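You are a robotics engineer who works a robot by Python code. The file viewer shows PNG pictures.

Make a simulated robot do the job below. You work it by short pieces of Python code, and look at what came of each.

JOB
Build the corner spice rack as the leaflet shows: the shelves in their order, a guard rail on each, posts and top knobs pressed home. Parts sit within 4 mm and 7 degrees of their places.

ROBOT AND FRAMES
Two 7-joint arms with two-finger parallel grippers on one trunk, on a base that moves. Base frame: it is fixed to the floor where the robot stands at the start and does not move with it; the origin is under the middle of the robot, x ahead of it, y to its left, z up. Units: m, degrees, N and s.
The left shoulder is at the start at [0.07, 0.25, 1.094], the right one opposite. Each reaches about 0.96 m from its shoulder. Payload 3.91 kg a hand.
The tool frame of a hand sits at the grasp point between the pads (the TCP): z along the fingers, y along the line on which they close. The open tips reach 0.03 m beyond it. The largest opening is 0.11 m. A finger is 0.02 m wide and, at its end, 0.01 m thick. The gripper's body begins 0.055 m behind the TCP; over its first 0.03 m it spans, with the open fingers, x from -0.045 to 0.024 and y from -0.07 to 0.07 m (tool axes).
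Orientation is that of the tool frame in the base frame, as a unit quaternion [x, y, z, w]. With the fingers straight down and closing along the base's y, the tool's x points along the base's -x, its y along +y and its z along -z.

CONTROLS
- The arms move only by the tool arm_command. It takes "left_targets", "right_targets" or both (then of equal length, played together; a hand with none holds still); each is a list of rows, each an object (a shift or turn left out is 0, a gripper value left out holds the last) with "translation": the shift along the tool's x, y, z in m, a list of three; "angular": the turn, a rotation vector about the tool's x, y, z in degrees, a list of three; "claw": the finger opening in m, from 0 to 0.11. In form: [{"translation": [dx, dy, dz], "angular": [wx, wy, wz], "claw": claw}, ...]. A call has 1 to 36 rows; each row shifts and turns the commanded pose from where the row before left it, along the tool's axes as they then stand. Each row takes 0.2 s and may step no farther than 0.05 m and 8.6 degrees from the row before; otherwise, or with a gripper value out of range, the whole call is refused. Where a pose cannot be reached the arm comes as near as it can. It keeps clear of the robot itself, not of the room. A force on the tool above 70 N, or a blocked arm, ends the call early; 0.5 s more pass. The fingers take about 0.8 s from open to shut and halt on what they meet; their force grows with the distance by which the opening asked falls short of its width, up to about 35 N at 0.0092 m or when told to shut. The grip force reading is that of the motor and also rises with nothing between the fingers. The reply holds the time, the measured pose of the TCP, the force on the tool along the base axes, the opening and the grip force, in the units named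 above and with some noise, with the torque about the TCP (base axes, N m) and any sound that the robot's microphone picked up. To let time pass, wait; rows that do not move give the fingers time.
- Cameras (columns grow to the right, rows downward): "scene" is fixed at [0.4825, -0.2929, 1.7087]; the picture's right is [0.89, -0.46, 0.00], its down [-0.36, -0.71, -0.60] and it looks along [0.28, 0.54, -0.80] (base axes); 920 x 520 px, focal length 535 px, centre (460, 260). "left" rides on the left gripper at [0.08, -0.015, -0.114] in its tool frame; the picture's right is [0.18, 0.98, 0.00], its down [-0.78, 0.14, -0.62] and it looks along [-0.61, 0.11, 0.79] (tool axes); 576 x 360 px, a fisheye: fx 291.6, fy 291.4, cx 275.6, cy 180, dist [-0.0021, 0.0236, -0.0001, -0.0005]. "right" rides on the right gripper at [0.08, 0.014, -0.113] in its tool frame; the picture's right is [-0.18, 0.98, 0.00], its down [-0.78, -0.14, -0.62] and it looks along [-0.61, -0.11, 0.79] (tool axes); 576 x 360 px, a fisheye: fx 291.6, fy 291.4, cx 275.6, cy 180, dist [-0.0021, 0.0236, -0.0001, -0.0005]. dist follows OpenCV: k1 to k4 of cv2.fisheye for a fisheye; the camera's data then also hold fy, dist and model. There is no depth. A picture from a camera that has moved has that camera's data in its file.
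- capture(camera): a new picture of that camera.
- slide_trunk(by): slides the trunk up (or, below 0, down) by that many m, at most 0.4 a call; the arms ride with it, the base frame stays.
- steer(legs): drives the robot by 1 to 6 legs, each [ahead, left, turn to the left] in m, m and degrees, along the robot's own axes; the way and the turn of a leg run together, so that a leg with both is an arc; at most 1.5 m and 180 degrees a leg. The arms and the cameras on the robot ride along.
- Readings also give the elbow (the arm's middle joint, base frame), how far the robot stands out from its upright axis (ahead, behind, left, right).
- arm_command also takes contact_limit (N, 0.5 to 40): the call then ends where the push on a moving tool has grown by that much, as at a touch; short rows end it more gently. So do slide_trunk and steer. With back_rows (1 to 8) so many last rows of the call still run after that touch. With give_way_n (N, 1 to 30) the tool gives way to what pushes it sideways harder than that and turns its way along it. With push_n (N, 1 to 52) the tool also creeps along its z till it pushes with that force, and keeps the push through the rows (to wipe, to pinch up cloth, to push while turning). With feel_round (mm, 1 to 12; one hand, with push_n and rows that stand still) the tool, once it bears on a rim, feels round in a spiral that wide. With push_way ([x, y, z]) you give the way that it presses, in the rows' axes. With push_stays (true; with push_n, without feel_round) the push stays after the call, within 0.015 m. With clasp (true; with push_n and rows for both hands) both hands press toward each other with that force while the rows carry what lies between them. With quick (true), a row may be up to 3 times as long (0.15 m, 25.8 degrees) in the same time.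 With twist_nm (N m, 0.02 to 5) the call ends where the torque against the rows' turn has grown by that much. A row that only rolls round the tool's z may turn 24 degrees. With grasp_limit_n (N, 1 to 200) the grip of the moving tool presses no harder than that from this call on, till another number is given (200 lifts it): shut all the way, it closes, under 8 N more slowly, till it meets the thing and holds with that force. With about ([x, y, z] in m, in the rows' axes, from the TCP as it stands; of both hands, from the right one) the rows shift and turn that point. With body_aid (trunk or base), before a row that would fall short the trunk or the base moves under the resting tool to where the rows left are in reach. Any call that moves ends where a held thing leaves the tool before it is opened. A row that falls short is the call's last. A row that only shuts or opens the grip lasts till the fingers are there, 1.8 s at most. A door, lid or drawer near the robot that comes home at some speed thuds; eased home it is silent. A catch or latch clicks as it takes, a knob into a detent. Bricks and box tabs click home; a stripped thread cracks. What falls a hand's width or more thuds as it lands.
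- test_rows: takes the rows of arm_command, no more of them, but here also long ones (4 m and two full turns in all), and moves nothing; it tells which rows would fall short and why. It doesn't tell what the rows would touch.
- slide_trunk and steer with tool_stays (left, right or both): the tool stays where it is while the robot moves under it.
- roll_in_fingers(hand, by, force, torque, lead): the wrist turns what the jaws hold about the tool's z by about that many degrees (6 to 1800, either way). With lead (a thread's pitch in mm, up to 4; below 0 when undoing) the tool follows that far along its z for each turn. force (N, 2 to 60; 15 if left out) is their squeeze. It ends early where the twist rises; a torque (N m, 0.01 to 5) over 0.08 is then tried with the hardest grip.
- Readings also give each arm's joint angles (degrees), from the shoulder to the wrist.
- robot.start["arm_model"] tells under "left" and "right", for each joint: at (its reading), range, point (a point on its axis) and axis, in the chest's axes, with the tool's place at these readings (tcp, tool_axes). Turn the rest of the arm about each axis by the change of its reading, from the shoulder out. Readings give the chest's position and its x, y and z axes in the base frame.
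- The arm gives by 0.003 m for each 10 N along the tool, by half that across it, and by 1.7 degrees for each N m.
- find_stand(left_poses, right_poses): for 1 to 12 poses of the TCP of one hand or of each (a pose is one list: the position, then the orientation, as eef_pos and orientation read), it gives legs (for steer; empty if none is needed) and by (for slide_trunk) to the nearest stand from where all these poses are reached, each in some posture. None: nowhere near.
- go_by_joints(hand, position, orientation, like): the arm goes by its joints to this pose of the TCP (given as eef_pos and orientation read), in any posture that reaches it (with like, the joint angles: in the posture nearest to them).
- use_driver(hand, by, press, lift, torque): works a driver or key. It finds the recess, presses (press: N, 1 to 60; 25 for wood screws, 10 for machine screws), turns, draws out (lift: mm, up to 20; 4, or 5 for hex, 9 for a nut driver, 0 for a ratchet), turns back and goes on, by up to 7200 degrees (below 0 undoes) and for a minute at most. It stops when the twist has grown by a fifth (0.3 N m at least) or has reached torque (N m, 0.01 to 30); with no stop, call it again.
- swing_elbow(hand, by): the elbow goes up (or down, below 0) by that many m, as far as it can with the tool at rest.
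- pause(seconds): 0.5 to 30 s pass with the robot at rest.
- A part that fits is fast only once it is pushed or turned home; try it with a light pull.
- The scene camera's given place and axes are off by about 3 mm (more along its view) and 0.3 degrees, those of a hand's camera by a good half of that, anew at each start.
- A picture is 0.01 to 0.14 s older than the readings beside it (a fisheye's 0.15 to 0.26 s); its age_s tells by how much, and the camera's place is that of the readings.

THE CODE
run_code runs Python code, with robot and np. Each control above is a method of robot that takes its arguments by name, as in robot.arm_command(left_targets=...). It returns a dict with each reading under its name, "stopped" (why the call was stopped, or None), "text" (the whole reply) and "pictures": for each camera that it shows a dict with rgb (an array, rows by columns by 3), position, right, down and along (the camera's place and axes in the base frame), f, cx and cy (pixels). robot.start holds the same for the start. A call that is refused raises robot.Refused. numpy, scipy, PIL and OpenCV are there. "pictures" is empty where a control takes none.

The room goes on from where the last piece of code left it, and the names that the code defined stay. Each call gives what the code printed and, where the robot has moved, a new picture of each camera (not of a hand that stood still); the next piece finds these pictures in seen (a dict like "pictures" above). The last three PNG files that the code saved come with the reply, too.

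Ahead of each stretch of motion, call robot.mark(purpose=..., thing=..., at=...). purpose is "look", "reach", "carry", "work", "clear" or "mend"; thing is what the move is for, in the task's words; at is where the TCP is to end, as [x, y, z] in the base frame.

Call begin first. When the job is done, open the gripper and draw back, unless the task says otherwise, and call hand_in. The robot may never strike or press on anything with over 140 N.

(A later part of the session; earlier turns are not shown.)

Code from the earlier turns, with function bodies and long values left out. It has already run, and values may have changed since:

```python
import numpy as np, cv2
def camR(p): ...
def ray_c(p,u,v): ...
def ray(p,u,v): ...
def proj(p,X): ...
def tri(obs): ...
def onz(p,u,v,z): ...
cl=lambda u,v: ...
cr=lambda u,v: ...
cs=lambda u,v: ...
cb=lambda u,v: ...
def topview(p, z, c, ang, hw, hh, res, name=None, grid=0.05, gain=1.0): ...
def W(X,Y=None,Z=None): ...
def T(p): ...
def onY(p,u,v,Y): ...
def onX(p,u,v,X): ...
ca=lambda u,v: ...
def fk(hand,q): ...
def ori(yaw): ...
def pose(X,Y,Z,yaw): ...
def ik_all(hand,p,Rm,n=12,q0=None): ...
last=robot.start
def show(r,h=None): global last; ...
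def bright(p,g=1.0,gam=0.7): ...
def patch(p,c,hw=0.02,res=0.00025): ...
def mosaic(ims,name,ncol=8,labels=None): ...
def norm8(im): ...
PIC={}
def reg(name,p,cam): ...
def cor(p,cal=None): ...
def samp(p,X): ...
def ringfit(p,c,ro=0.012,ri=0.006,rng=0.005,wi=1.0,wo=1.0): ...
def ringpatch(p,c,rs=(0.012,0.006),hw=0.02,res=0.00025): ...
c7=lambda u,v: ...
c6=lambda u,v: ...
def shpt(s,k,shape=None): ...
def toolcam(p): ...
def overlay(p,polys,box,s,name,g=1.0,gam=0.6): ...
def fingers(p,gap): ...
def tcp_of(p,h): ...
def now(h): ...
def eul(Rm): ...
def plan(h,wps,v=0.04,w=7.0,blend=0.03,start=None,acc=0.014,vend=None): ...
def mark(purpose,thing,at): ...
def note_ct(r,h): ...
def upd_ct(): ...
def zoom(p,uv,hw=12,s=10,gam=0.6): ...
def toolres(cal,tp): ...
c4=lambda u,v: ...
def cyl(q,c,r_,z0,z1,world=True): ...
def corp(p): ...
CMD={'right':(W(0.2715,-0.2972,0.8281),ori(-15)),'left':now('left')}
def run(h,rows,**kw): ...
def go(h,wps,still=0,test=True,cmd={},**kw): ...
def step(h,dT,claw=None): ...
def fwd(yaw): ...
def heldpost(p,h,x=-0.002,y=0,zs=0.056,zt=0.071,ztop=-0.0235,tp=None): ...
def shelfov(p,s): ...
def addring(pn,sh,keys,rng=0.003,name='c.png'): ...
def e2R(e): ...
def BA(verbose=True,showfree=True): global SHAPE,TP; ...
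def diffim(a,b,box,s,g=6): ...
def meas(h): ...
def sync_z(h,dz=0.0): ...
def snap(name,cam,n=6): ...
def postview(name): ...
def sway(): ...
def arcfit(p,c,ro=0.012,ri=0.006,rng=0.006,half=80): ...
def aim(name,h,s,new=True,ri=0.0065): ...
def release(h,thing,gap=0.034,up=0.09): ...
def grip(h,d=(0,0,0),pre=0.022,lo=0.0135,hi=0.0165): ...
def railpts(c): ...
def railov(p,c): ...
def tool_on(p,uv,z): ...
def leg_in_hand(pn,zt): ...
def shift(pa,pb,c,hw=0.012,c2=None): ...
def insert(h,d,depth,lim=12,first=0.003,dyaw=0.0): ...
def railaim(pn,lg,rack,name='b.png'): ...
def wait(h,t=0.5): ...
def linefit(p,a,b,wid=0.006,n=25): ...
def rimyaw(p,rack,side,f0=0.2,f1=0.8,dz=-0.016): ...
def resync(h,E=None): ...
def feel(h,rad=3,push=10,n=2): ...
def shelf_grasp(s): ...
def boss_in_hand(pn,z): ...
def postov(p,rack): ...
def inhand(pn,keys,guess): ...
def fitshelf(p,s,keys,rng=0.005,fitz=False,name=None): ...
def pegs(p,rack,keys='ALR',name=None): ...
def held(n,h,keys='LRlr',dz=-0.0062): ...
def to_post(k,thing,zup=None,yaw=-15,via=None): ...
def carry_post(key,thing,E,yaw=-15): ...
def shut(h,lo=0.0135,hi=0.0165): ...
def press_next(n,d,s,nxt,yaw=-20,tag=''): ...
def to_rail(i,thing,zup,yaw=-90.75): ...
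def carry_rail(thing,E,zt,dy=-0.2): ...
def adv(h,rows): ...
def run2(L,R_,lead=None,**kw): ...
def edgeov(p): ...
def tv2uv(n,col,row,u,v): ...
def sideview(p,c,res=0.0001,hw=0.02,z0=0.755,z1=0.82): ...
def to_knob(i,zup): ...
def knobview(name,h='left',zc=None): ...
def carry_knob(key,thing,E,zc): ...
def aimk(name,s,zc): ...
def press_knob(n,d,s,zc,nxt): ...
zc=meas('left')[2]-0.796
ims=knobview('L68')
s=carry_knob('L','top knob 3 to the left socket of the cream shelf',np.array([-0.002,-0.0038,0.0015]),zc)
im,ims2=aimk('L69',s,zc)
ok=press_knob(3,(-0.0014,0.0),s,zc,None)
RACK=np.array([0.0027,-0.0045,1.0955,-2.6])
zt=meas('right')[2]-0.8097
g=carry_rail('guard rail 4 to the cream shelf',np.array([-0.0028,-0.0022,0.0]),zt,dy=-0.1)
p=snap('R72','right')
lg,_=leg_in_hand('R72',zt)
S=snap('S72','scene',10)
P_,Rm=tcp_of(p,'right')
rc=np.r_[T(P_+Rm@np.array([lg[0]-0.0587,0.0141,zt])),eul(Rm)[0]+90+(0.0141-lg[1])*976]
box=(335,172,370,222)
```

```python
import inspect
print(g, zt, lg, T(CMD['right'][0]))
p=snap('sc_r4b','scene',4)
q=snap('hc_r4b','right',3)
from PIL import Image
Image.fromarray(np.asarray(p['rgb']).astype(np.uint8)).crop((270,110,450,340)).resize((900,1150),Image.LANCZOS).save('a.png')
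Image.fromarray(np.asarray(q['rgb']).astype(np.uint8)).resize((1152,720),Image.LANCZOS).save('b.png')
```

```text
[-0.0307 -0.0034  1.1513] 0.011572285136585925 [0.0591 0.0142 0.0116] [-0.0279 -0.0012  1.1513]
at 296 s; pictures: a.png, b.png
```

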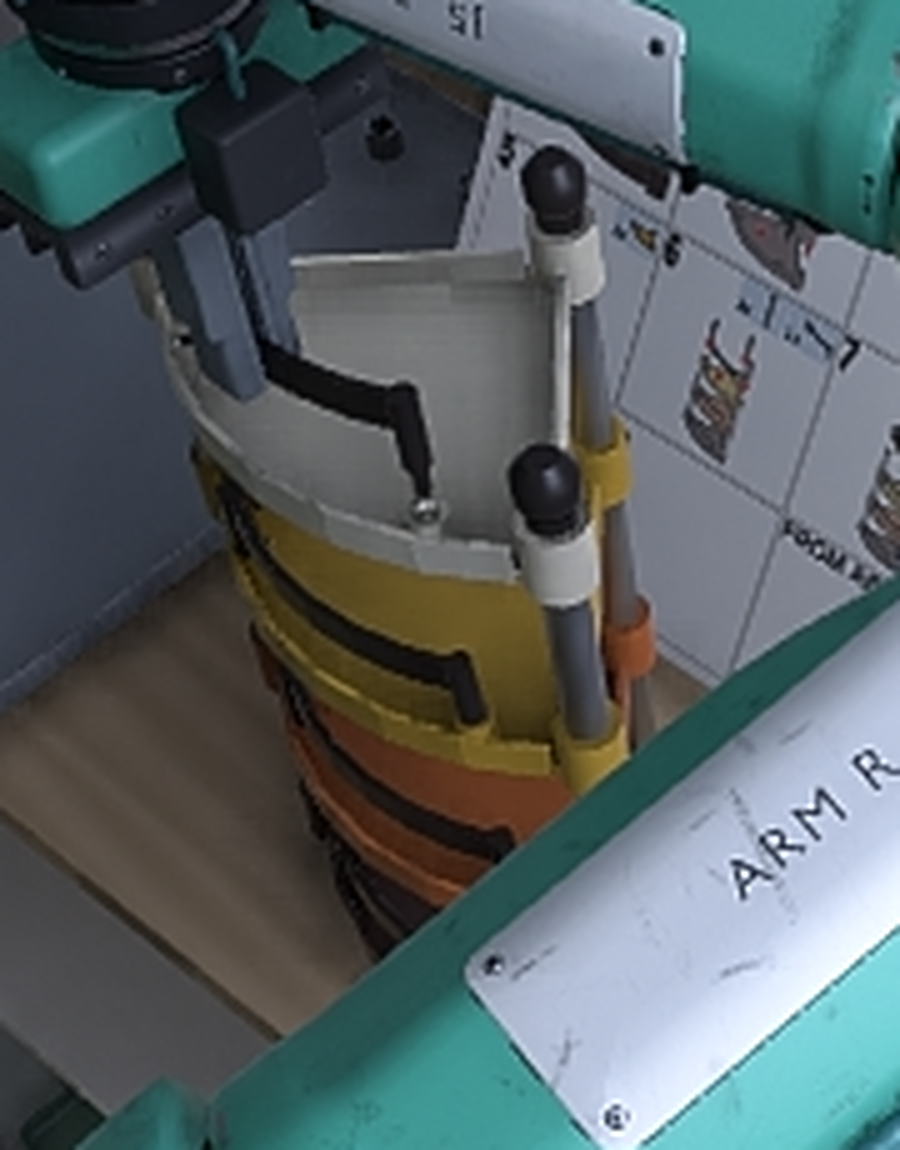

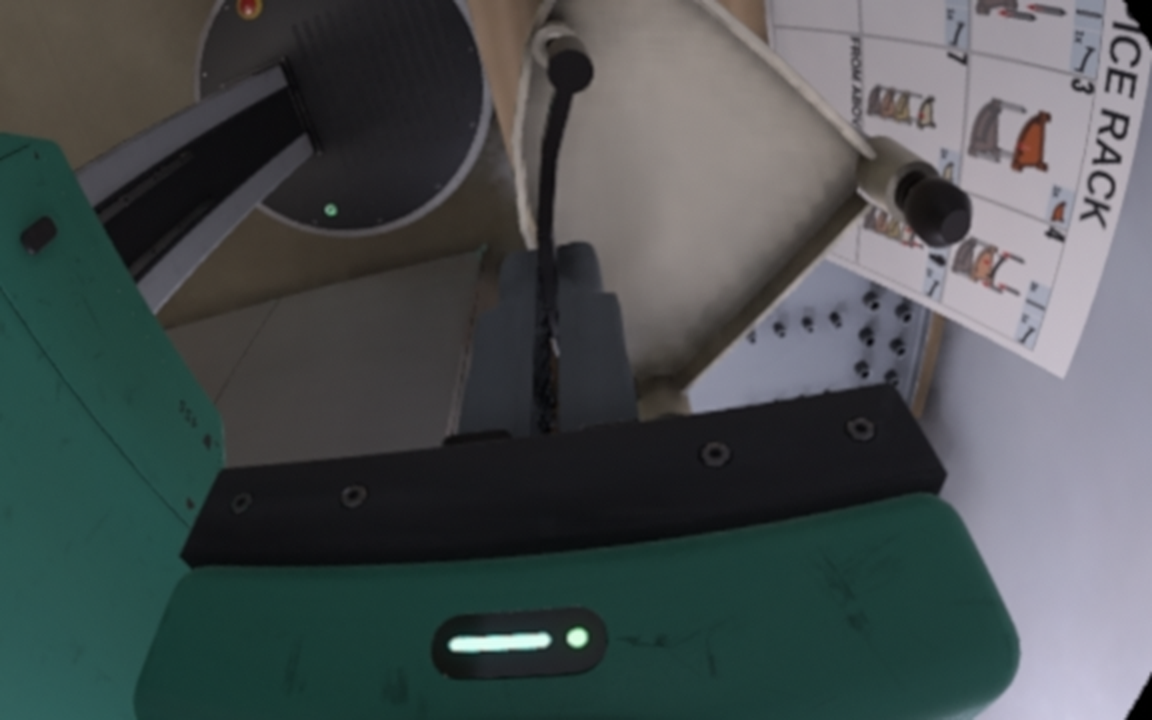

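```python
railaim('hc_r4b',lg,RACK)
print(meas('right'))
for k in 'ALRlr': print(k, shpt(RACK,k))
```

```text
pin [-0.0116  0.0553  1.0946] socket expected [-0.014   0.0549  1.0877] fit [-0.0142  0.0543  1.0877] move(exp) [-2.4 -0.4 -6.9] move(fit) [-2.5 -1.1 -6.9]
[-0.0285 -0.0029  1.1513]
A [ 0.0981 -0.0088  1.0955]
L [0.007  0.0909 1.0955]
R [-0.0016 -0.0999  1.0955]
l [-0.014   0.0549  1.0877]
r [-0.0193 -0.0622  1.0877]
at 296 s; pictures: b.png
```

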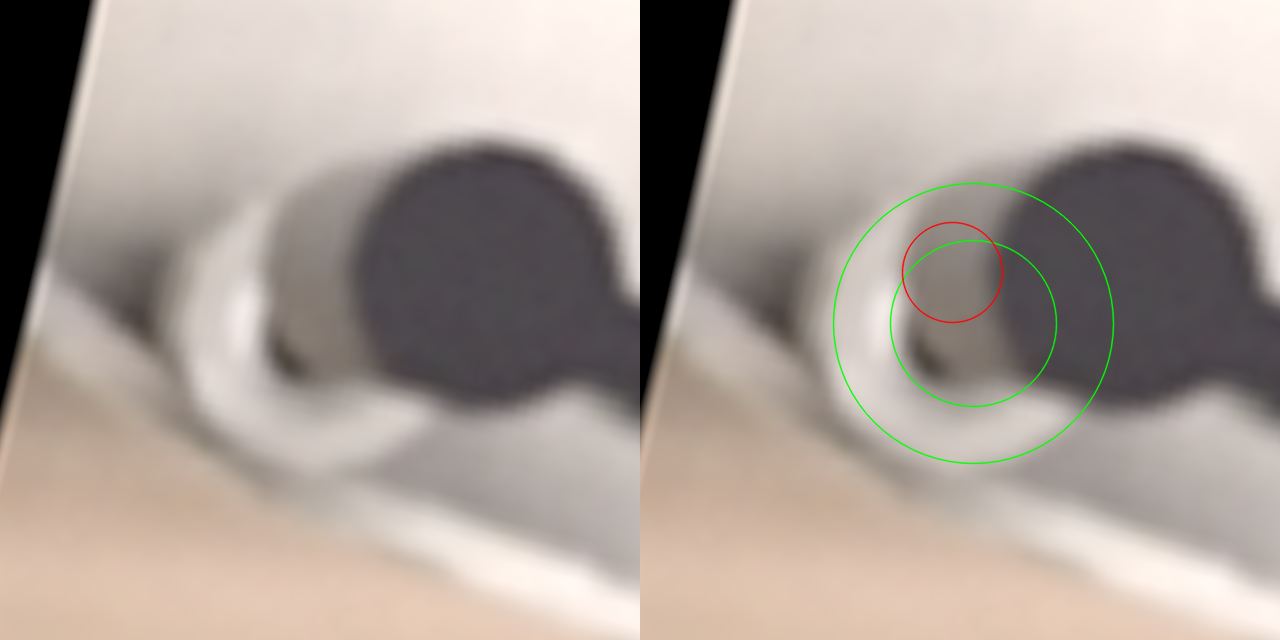

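```python
mark('work','seat guard rail 4 in its sockets',(g[0],g[1],1.0877+0.030+zt))
r=insert('right',(-0.0018,-0.0002),0.031,lim=10)
print(r['text'][:900])
```

```text
stopped: stopped in row 8 (right hand): the force on the tool changed by as much as was asked; the commanded pose now lies on the row's line, as far along as the tool got | t 298.5
right T [-0.0304 -0.0033  1.1301] yaw,ry,rx [-92.81  -0.22  -0.14] F [0.7 0.4 1.6] M [ 0.03 -0.06  0.14] gap 0.0035 gf 34.9 
   q [106.1, 18.0, -83.7, 117.6, -71.5, 92.9, 13.9] elbow [ 0.02 -0.37  1.3 ]
   extra {"right joints allow a turn about the tool's z of": [220.0, -190.0], 'stopped in row 8 (right hand)': "the force on the tool changed by as much as was asked; the commanded pose now lies on the row's line, as far along as the tool got"}
   cam-tcp [-0.032  -0.0038  1.1292] [-92.8   -0.01  -0.16] cmd [-0.0297 -0.0014  1.1203] [-92.7   0.   -0. ] err mm [-2.3 -2.4  8.9]
HEARD None at [-0.0312 -0.0036  1.1297]
clock: 298.5
left_eef_pos: [0.5139, 0.7466, 1.1234]
left_orientation: [-0.204, 0.979, 0.002, 0.001]
left_ft_force: [0.2, 0.3, -0.6]
left_ft_torque: [-0.02, 0.02, 0.01]
left_finger_gap: 0.0906
left_gripper_force: 0.1
left_joint angles: [104.7, 68.9, -88.8, 105.7, 99.0, -102.8, 37.0]
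left_elbow: [0.1573, 0.8089, 1.2318]
right_eef_pos: [0.5586, 0.3276, 1.1301]
right_orientation: [0.565, 0.825, 0.001, 0.002]
right_ft_force: [0.5, 0.7, 1.6]
right_ft_torque: [0.05, -0.04, 0.14]
right_finger_gap: 0.0035
right_gripper_force: 34.9
right_joint angles: [106.1, 18.0, -83.7, 117.6, -71.5, 92.9, 13.9]
right_elbow: [0.7519, 0.011, 1.3003]
right joints allow a turn about the tool's z of: [220.0, -190.0]
trunk travel left (down, up): [-0.624, 0.316]
robot x, y, heading: [0.2021, 0.1536, 24.3]
stands out: [0.582, 0.29, 0.691, 0.417]
chest position: [0.2063, 0.1567, 1.1877]
chest axes: [[0.911, 0.4124, -0.
at 298 s; pictures: scene, right
```

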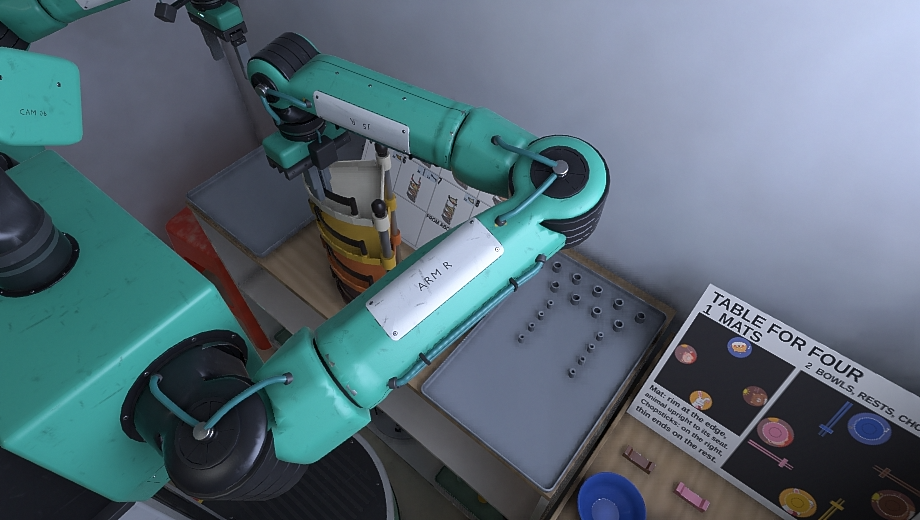

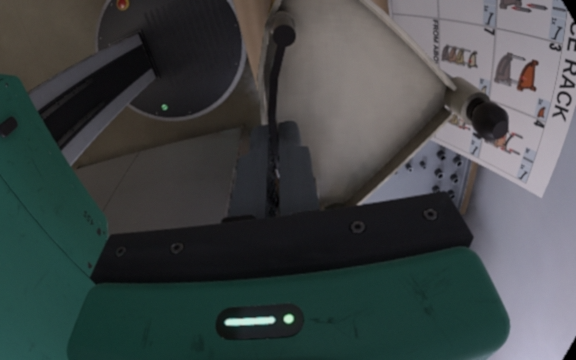

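```python
p=snap('sc_r4c','scene',6)
Image.fromarray(np.asarray(p['rgb']).astype(np.uint8)).crop((285,130,425,310)).resize((980,1260),Image.LANCZOS).save('a.png')
print(T(CMD['right'][0]), meas('right'))
```

```text
[-0.0297 -0.0014  1.1283] [-0.0312 -0.0036  1.1297]
at 298 s; pictures: a.png
```

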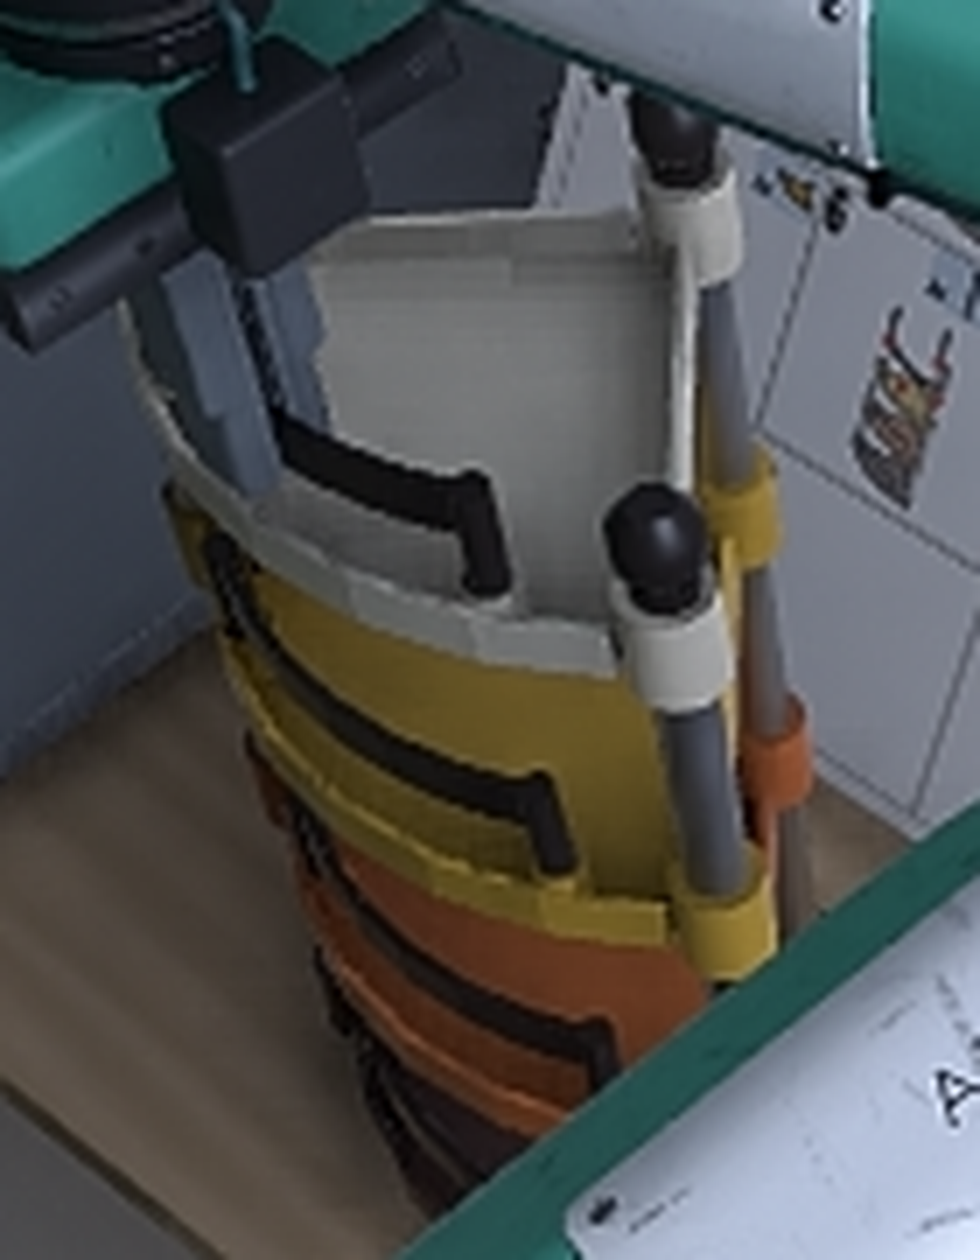

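```python
r=release('right','guard rail 4',0.022)
c=T(CMD['right'][0])
mark('clear','draw back from the finished spice rack',(0.12,-0.38,1.10))
r=go('right',[((c[0],c[1],1.20),CMD['right'][1]),((0.05,-0.25,1.19),-60,0.06),((0.12,-0.38,1.12),-40,0.09)],blend=[0.03,0.06])
print(r.get('heard'), r['stopped'])
p=snap('sc_fin','scene',8)
Image.fromarray(np.asarray(p['rgb']).astype(np.uint8)).crop((270,110,450,340)).resize((990,1265),Image.LANCZOS).save('a.png')
```

```text
stopped: None | t 299.0
right T [-0.0316 -0.0034  1.1294] yaw,ry,rx [-92.65  -0.12  -0.2 ] F [-0.7 -0.4 -0.1] M [ 0.01 -0.04 -0.02] gap 0.0217 gf 0.0 
   q [106.1, 18.0, -83.7, 117.7, -71.5, 92.8, 14.0] elbow [ 0.02 -0.37  1.3 ]
   extra {'left_mean force': [0.21, -0.08, 0.17], 'right_mean force': [0.16, 0.73, 1.07], "right joints allow a turn about the tool's z of": [220.0, -190.0]}
   cam-tcp [-0.0321 -0.0045  1.1285] [-92.76  -0.08  -0.24] cmd [-0.0297 -0.0014  1.1283] [-92.7   0.   -0. ] err mm [-2.5 -3.1  0.2]
stopped: None | t 303.0
right T [ 0.1186 -0.3805  1.1231] yaw,ry,rx [-40.1    0.06  -0.1 ] F [0.2 0.  0.7] M [0.02 0.   0.  ] gap 0.0885 gf 0.1 
   q [100.1, 63.4, -83.8, 105.6, -81.5, 103.3, -96.0] elbow [-0.16 -0.62  1.22]
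   extra {"right joints allow a turn about the tool's z of": [270.0, -70.0]}
   cam-tcp [ 0.1183 -0.38    1.122 ] [-40.09   0.02  -0.01] cmd [ 0.12 -0.38  1.12] [-40.   0.  -0.] err mm [-1.7 -0.   2. ]
None None
at 303 s; pictures: scene, right, a.png
```

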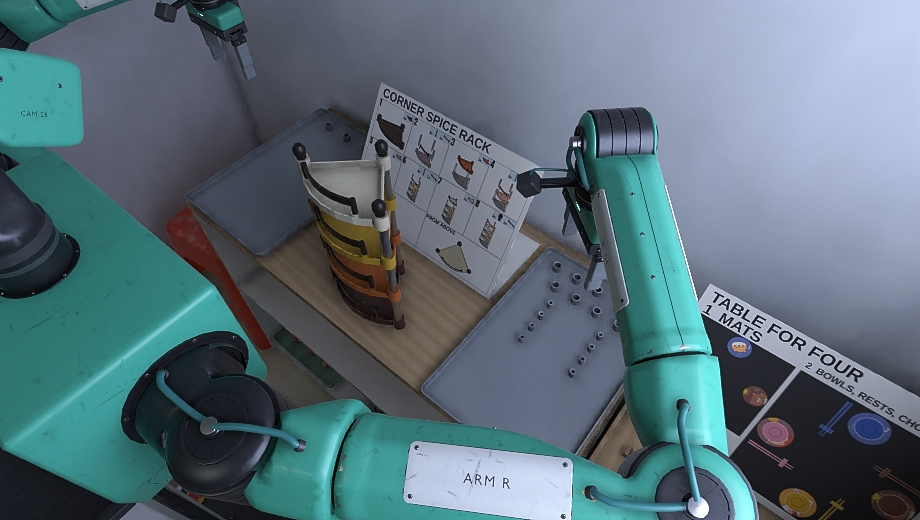

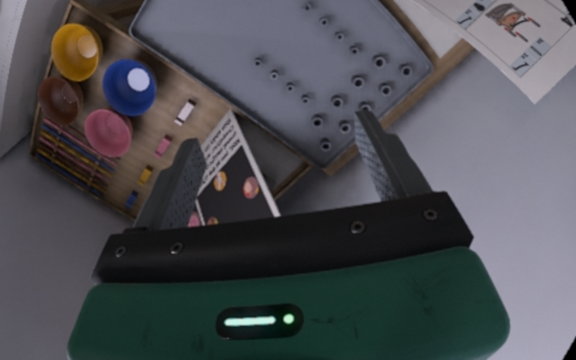

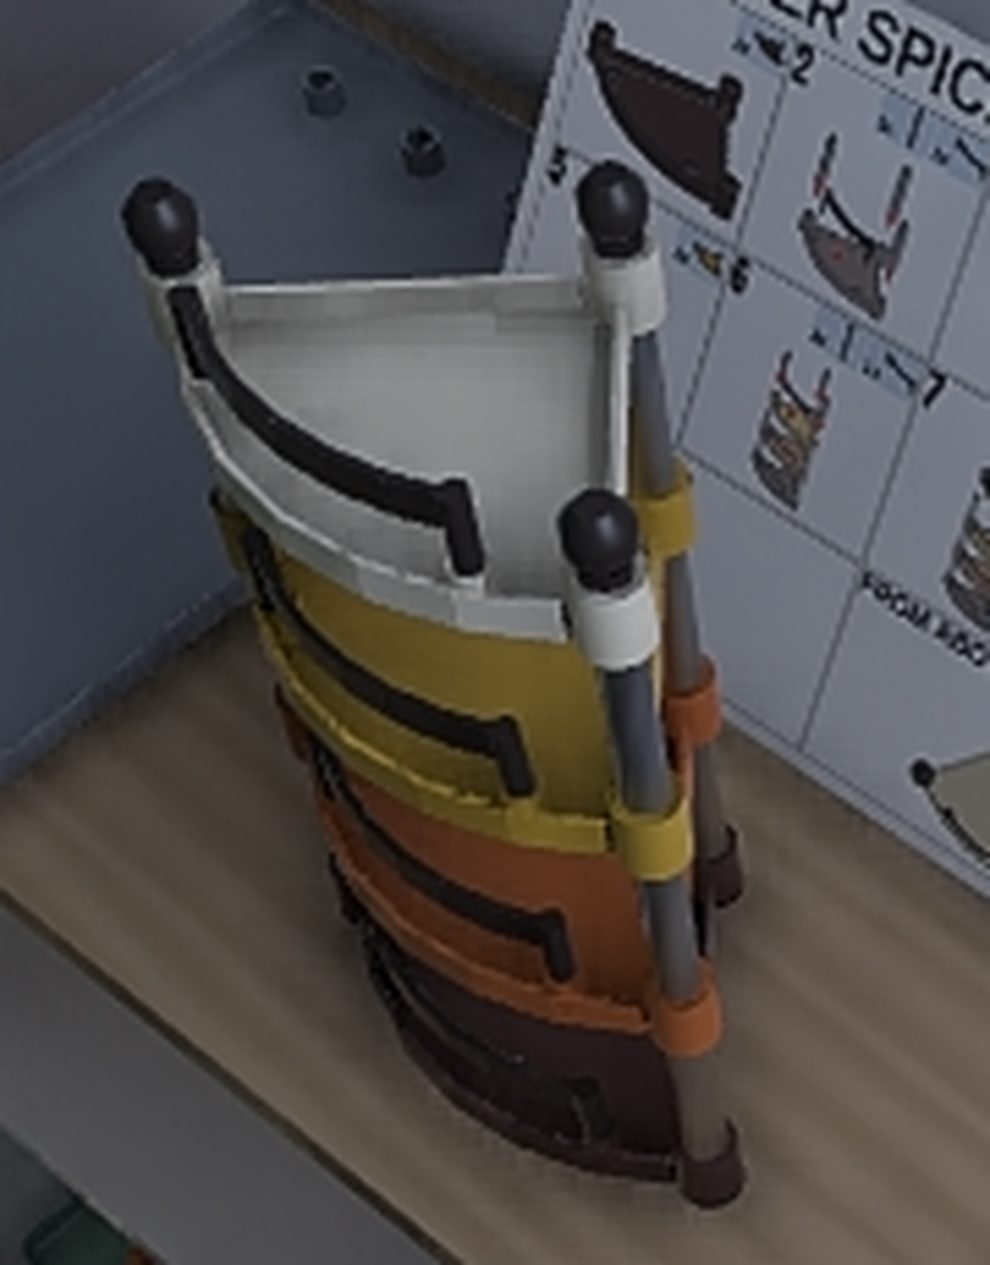

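```python
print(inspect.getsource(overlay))
im=Image.fromarray(np.asarray(p['rgb']).astype(np.uint8))
im.crop((360,80,545,300)).resize((1110,1320),Image.LANCZOS).save('b.png')
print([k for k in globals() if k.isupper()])
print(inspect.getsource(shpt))
```

```text
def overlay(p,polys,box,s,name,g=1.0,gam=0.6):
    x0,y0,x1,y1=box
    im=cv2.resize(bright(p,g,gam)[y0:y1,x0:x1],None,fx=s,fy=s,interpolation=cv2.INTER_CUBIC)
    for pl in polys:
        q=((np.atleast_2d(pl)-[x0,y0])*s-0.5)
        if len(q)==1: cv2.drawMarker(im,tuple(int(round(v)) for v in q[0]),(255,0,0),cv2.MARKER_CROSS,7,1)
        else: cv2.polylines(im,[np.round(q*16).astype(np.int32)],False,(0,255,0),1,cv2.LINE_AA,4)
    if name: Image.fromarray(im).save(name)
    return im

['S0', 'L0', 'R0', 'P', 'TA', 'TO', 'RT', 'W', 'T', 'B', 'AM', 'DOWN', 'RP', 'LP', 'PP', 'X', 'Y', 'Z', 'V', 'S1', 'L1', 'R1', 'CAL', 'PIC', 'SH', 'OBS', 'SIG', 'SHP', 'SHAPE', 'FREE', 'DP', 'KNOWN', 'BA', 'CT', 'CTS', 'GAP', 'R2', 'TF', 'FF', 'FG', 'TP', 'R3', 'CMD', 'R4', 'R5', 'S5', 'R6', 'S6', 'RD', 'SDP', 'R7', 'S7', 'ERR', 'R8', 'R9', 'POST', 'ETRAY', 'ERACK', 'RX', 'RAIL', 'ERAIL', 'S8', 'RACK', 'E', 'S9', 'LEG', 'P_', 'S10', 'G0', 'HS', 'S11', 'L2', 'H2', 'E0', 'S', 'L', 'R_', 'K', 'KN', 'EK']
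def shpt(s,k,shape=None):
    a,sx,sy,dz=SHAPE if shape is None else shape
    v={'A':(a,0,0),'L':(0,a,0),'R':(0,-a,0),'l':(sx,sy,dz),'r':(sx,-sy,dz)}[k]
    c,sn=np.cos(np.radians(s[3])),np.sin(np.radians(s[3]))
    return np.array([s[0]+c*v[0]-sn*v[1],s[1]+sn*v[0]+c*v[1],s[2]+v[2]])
at 303 s; pictures: b.png
```

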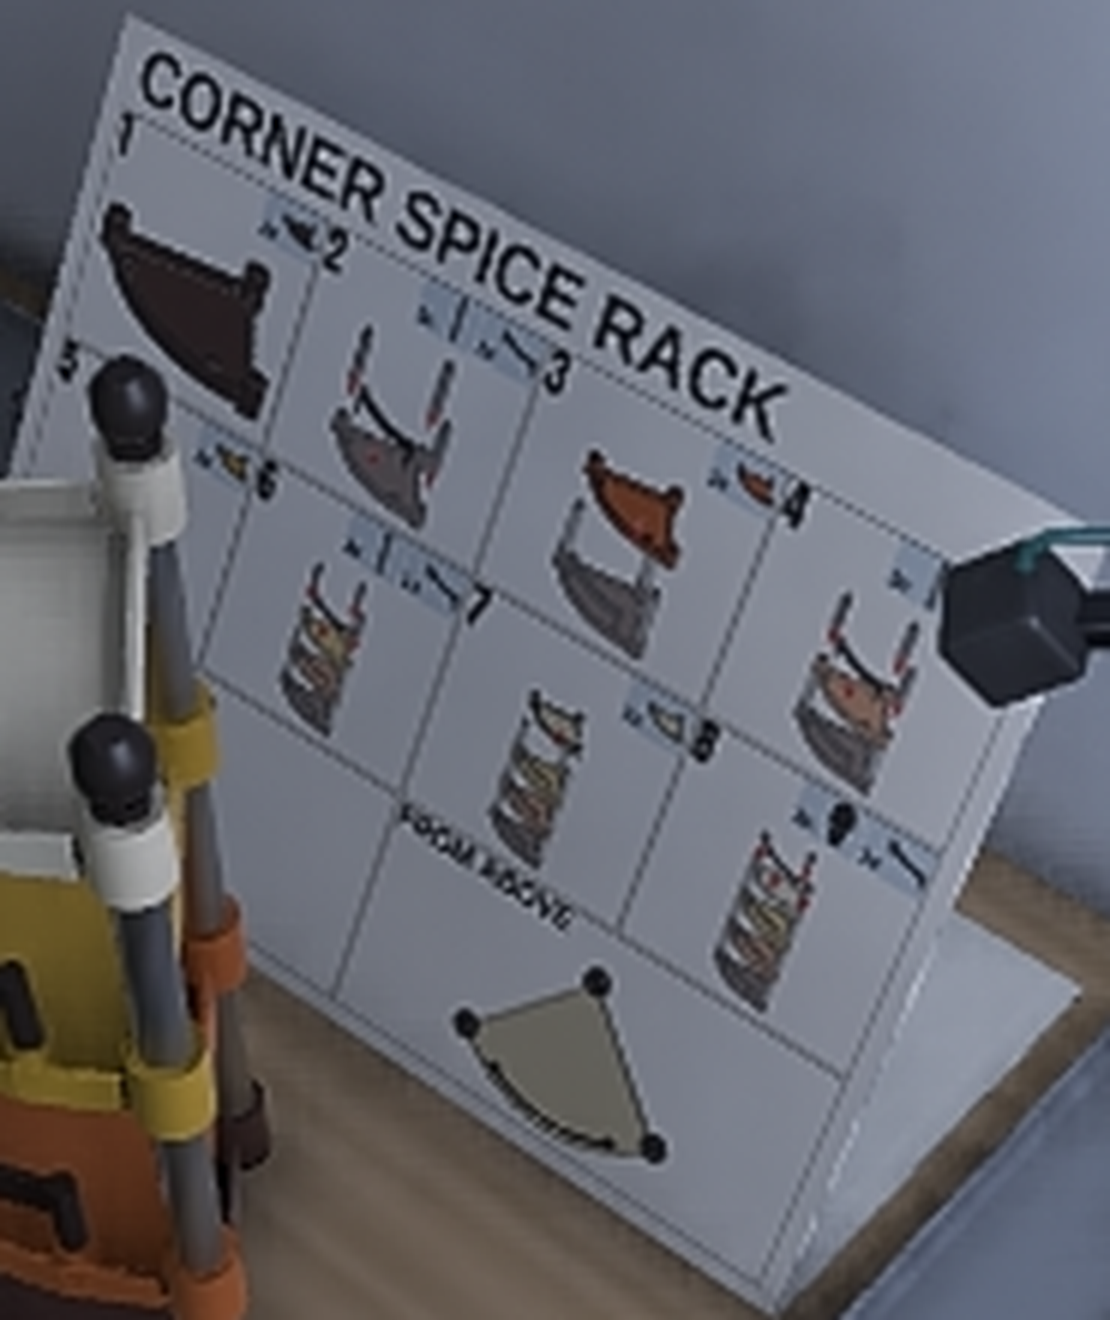

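Request:
hand_in()

```text
Handed in.
```

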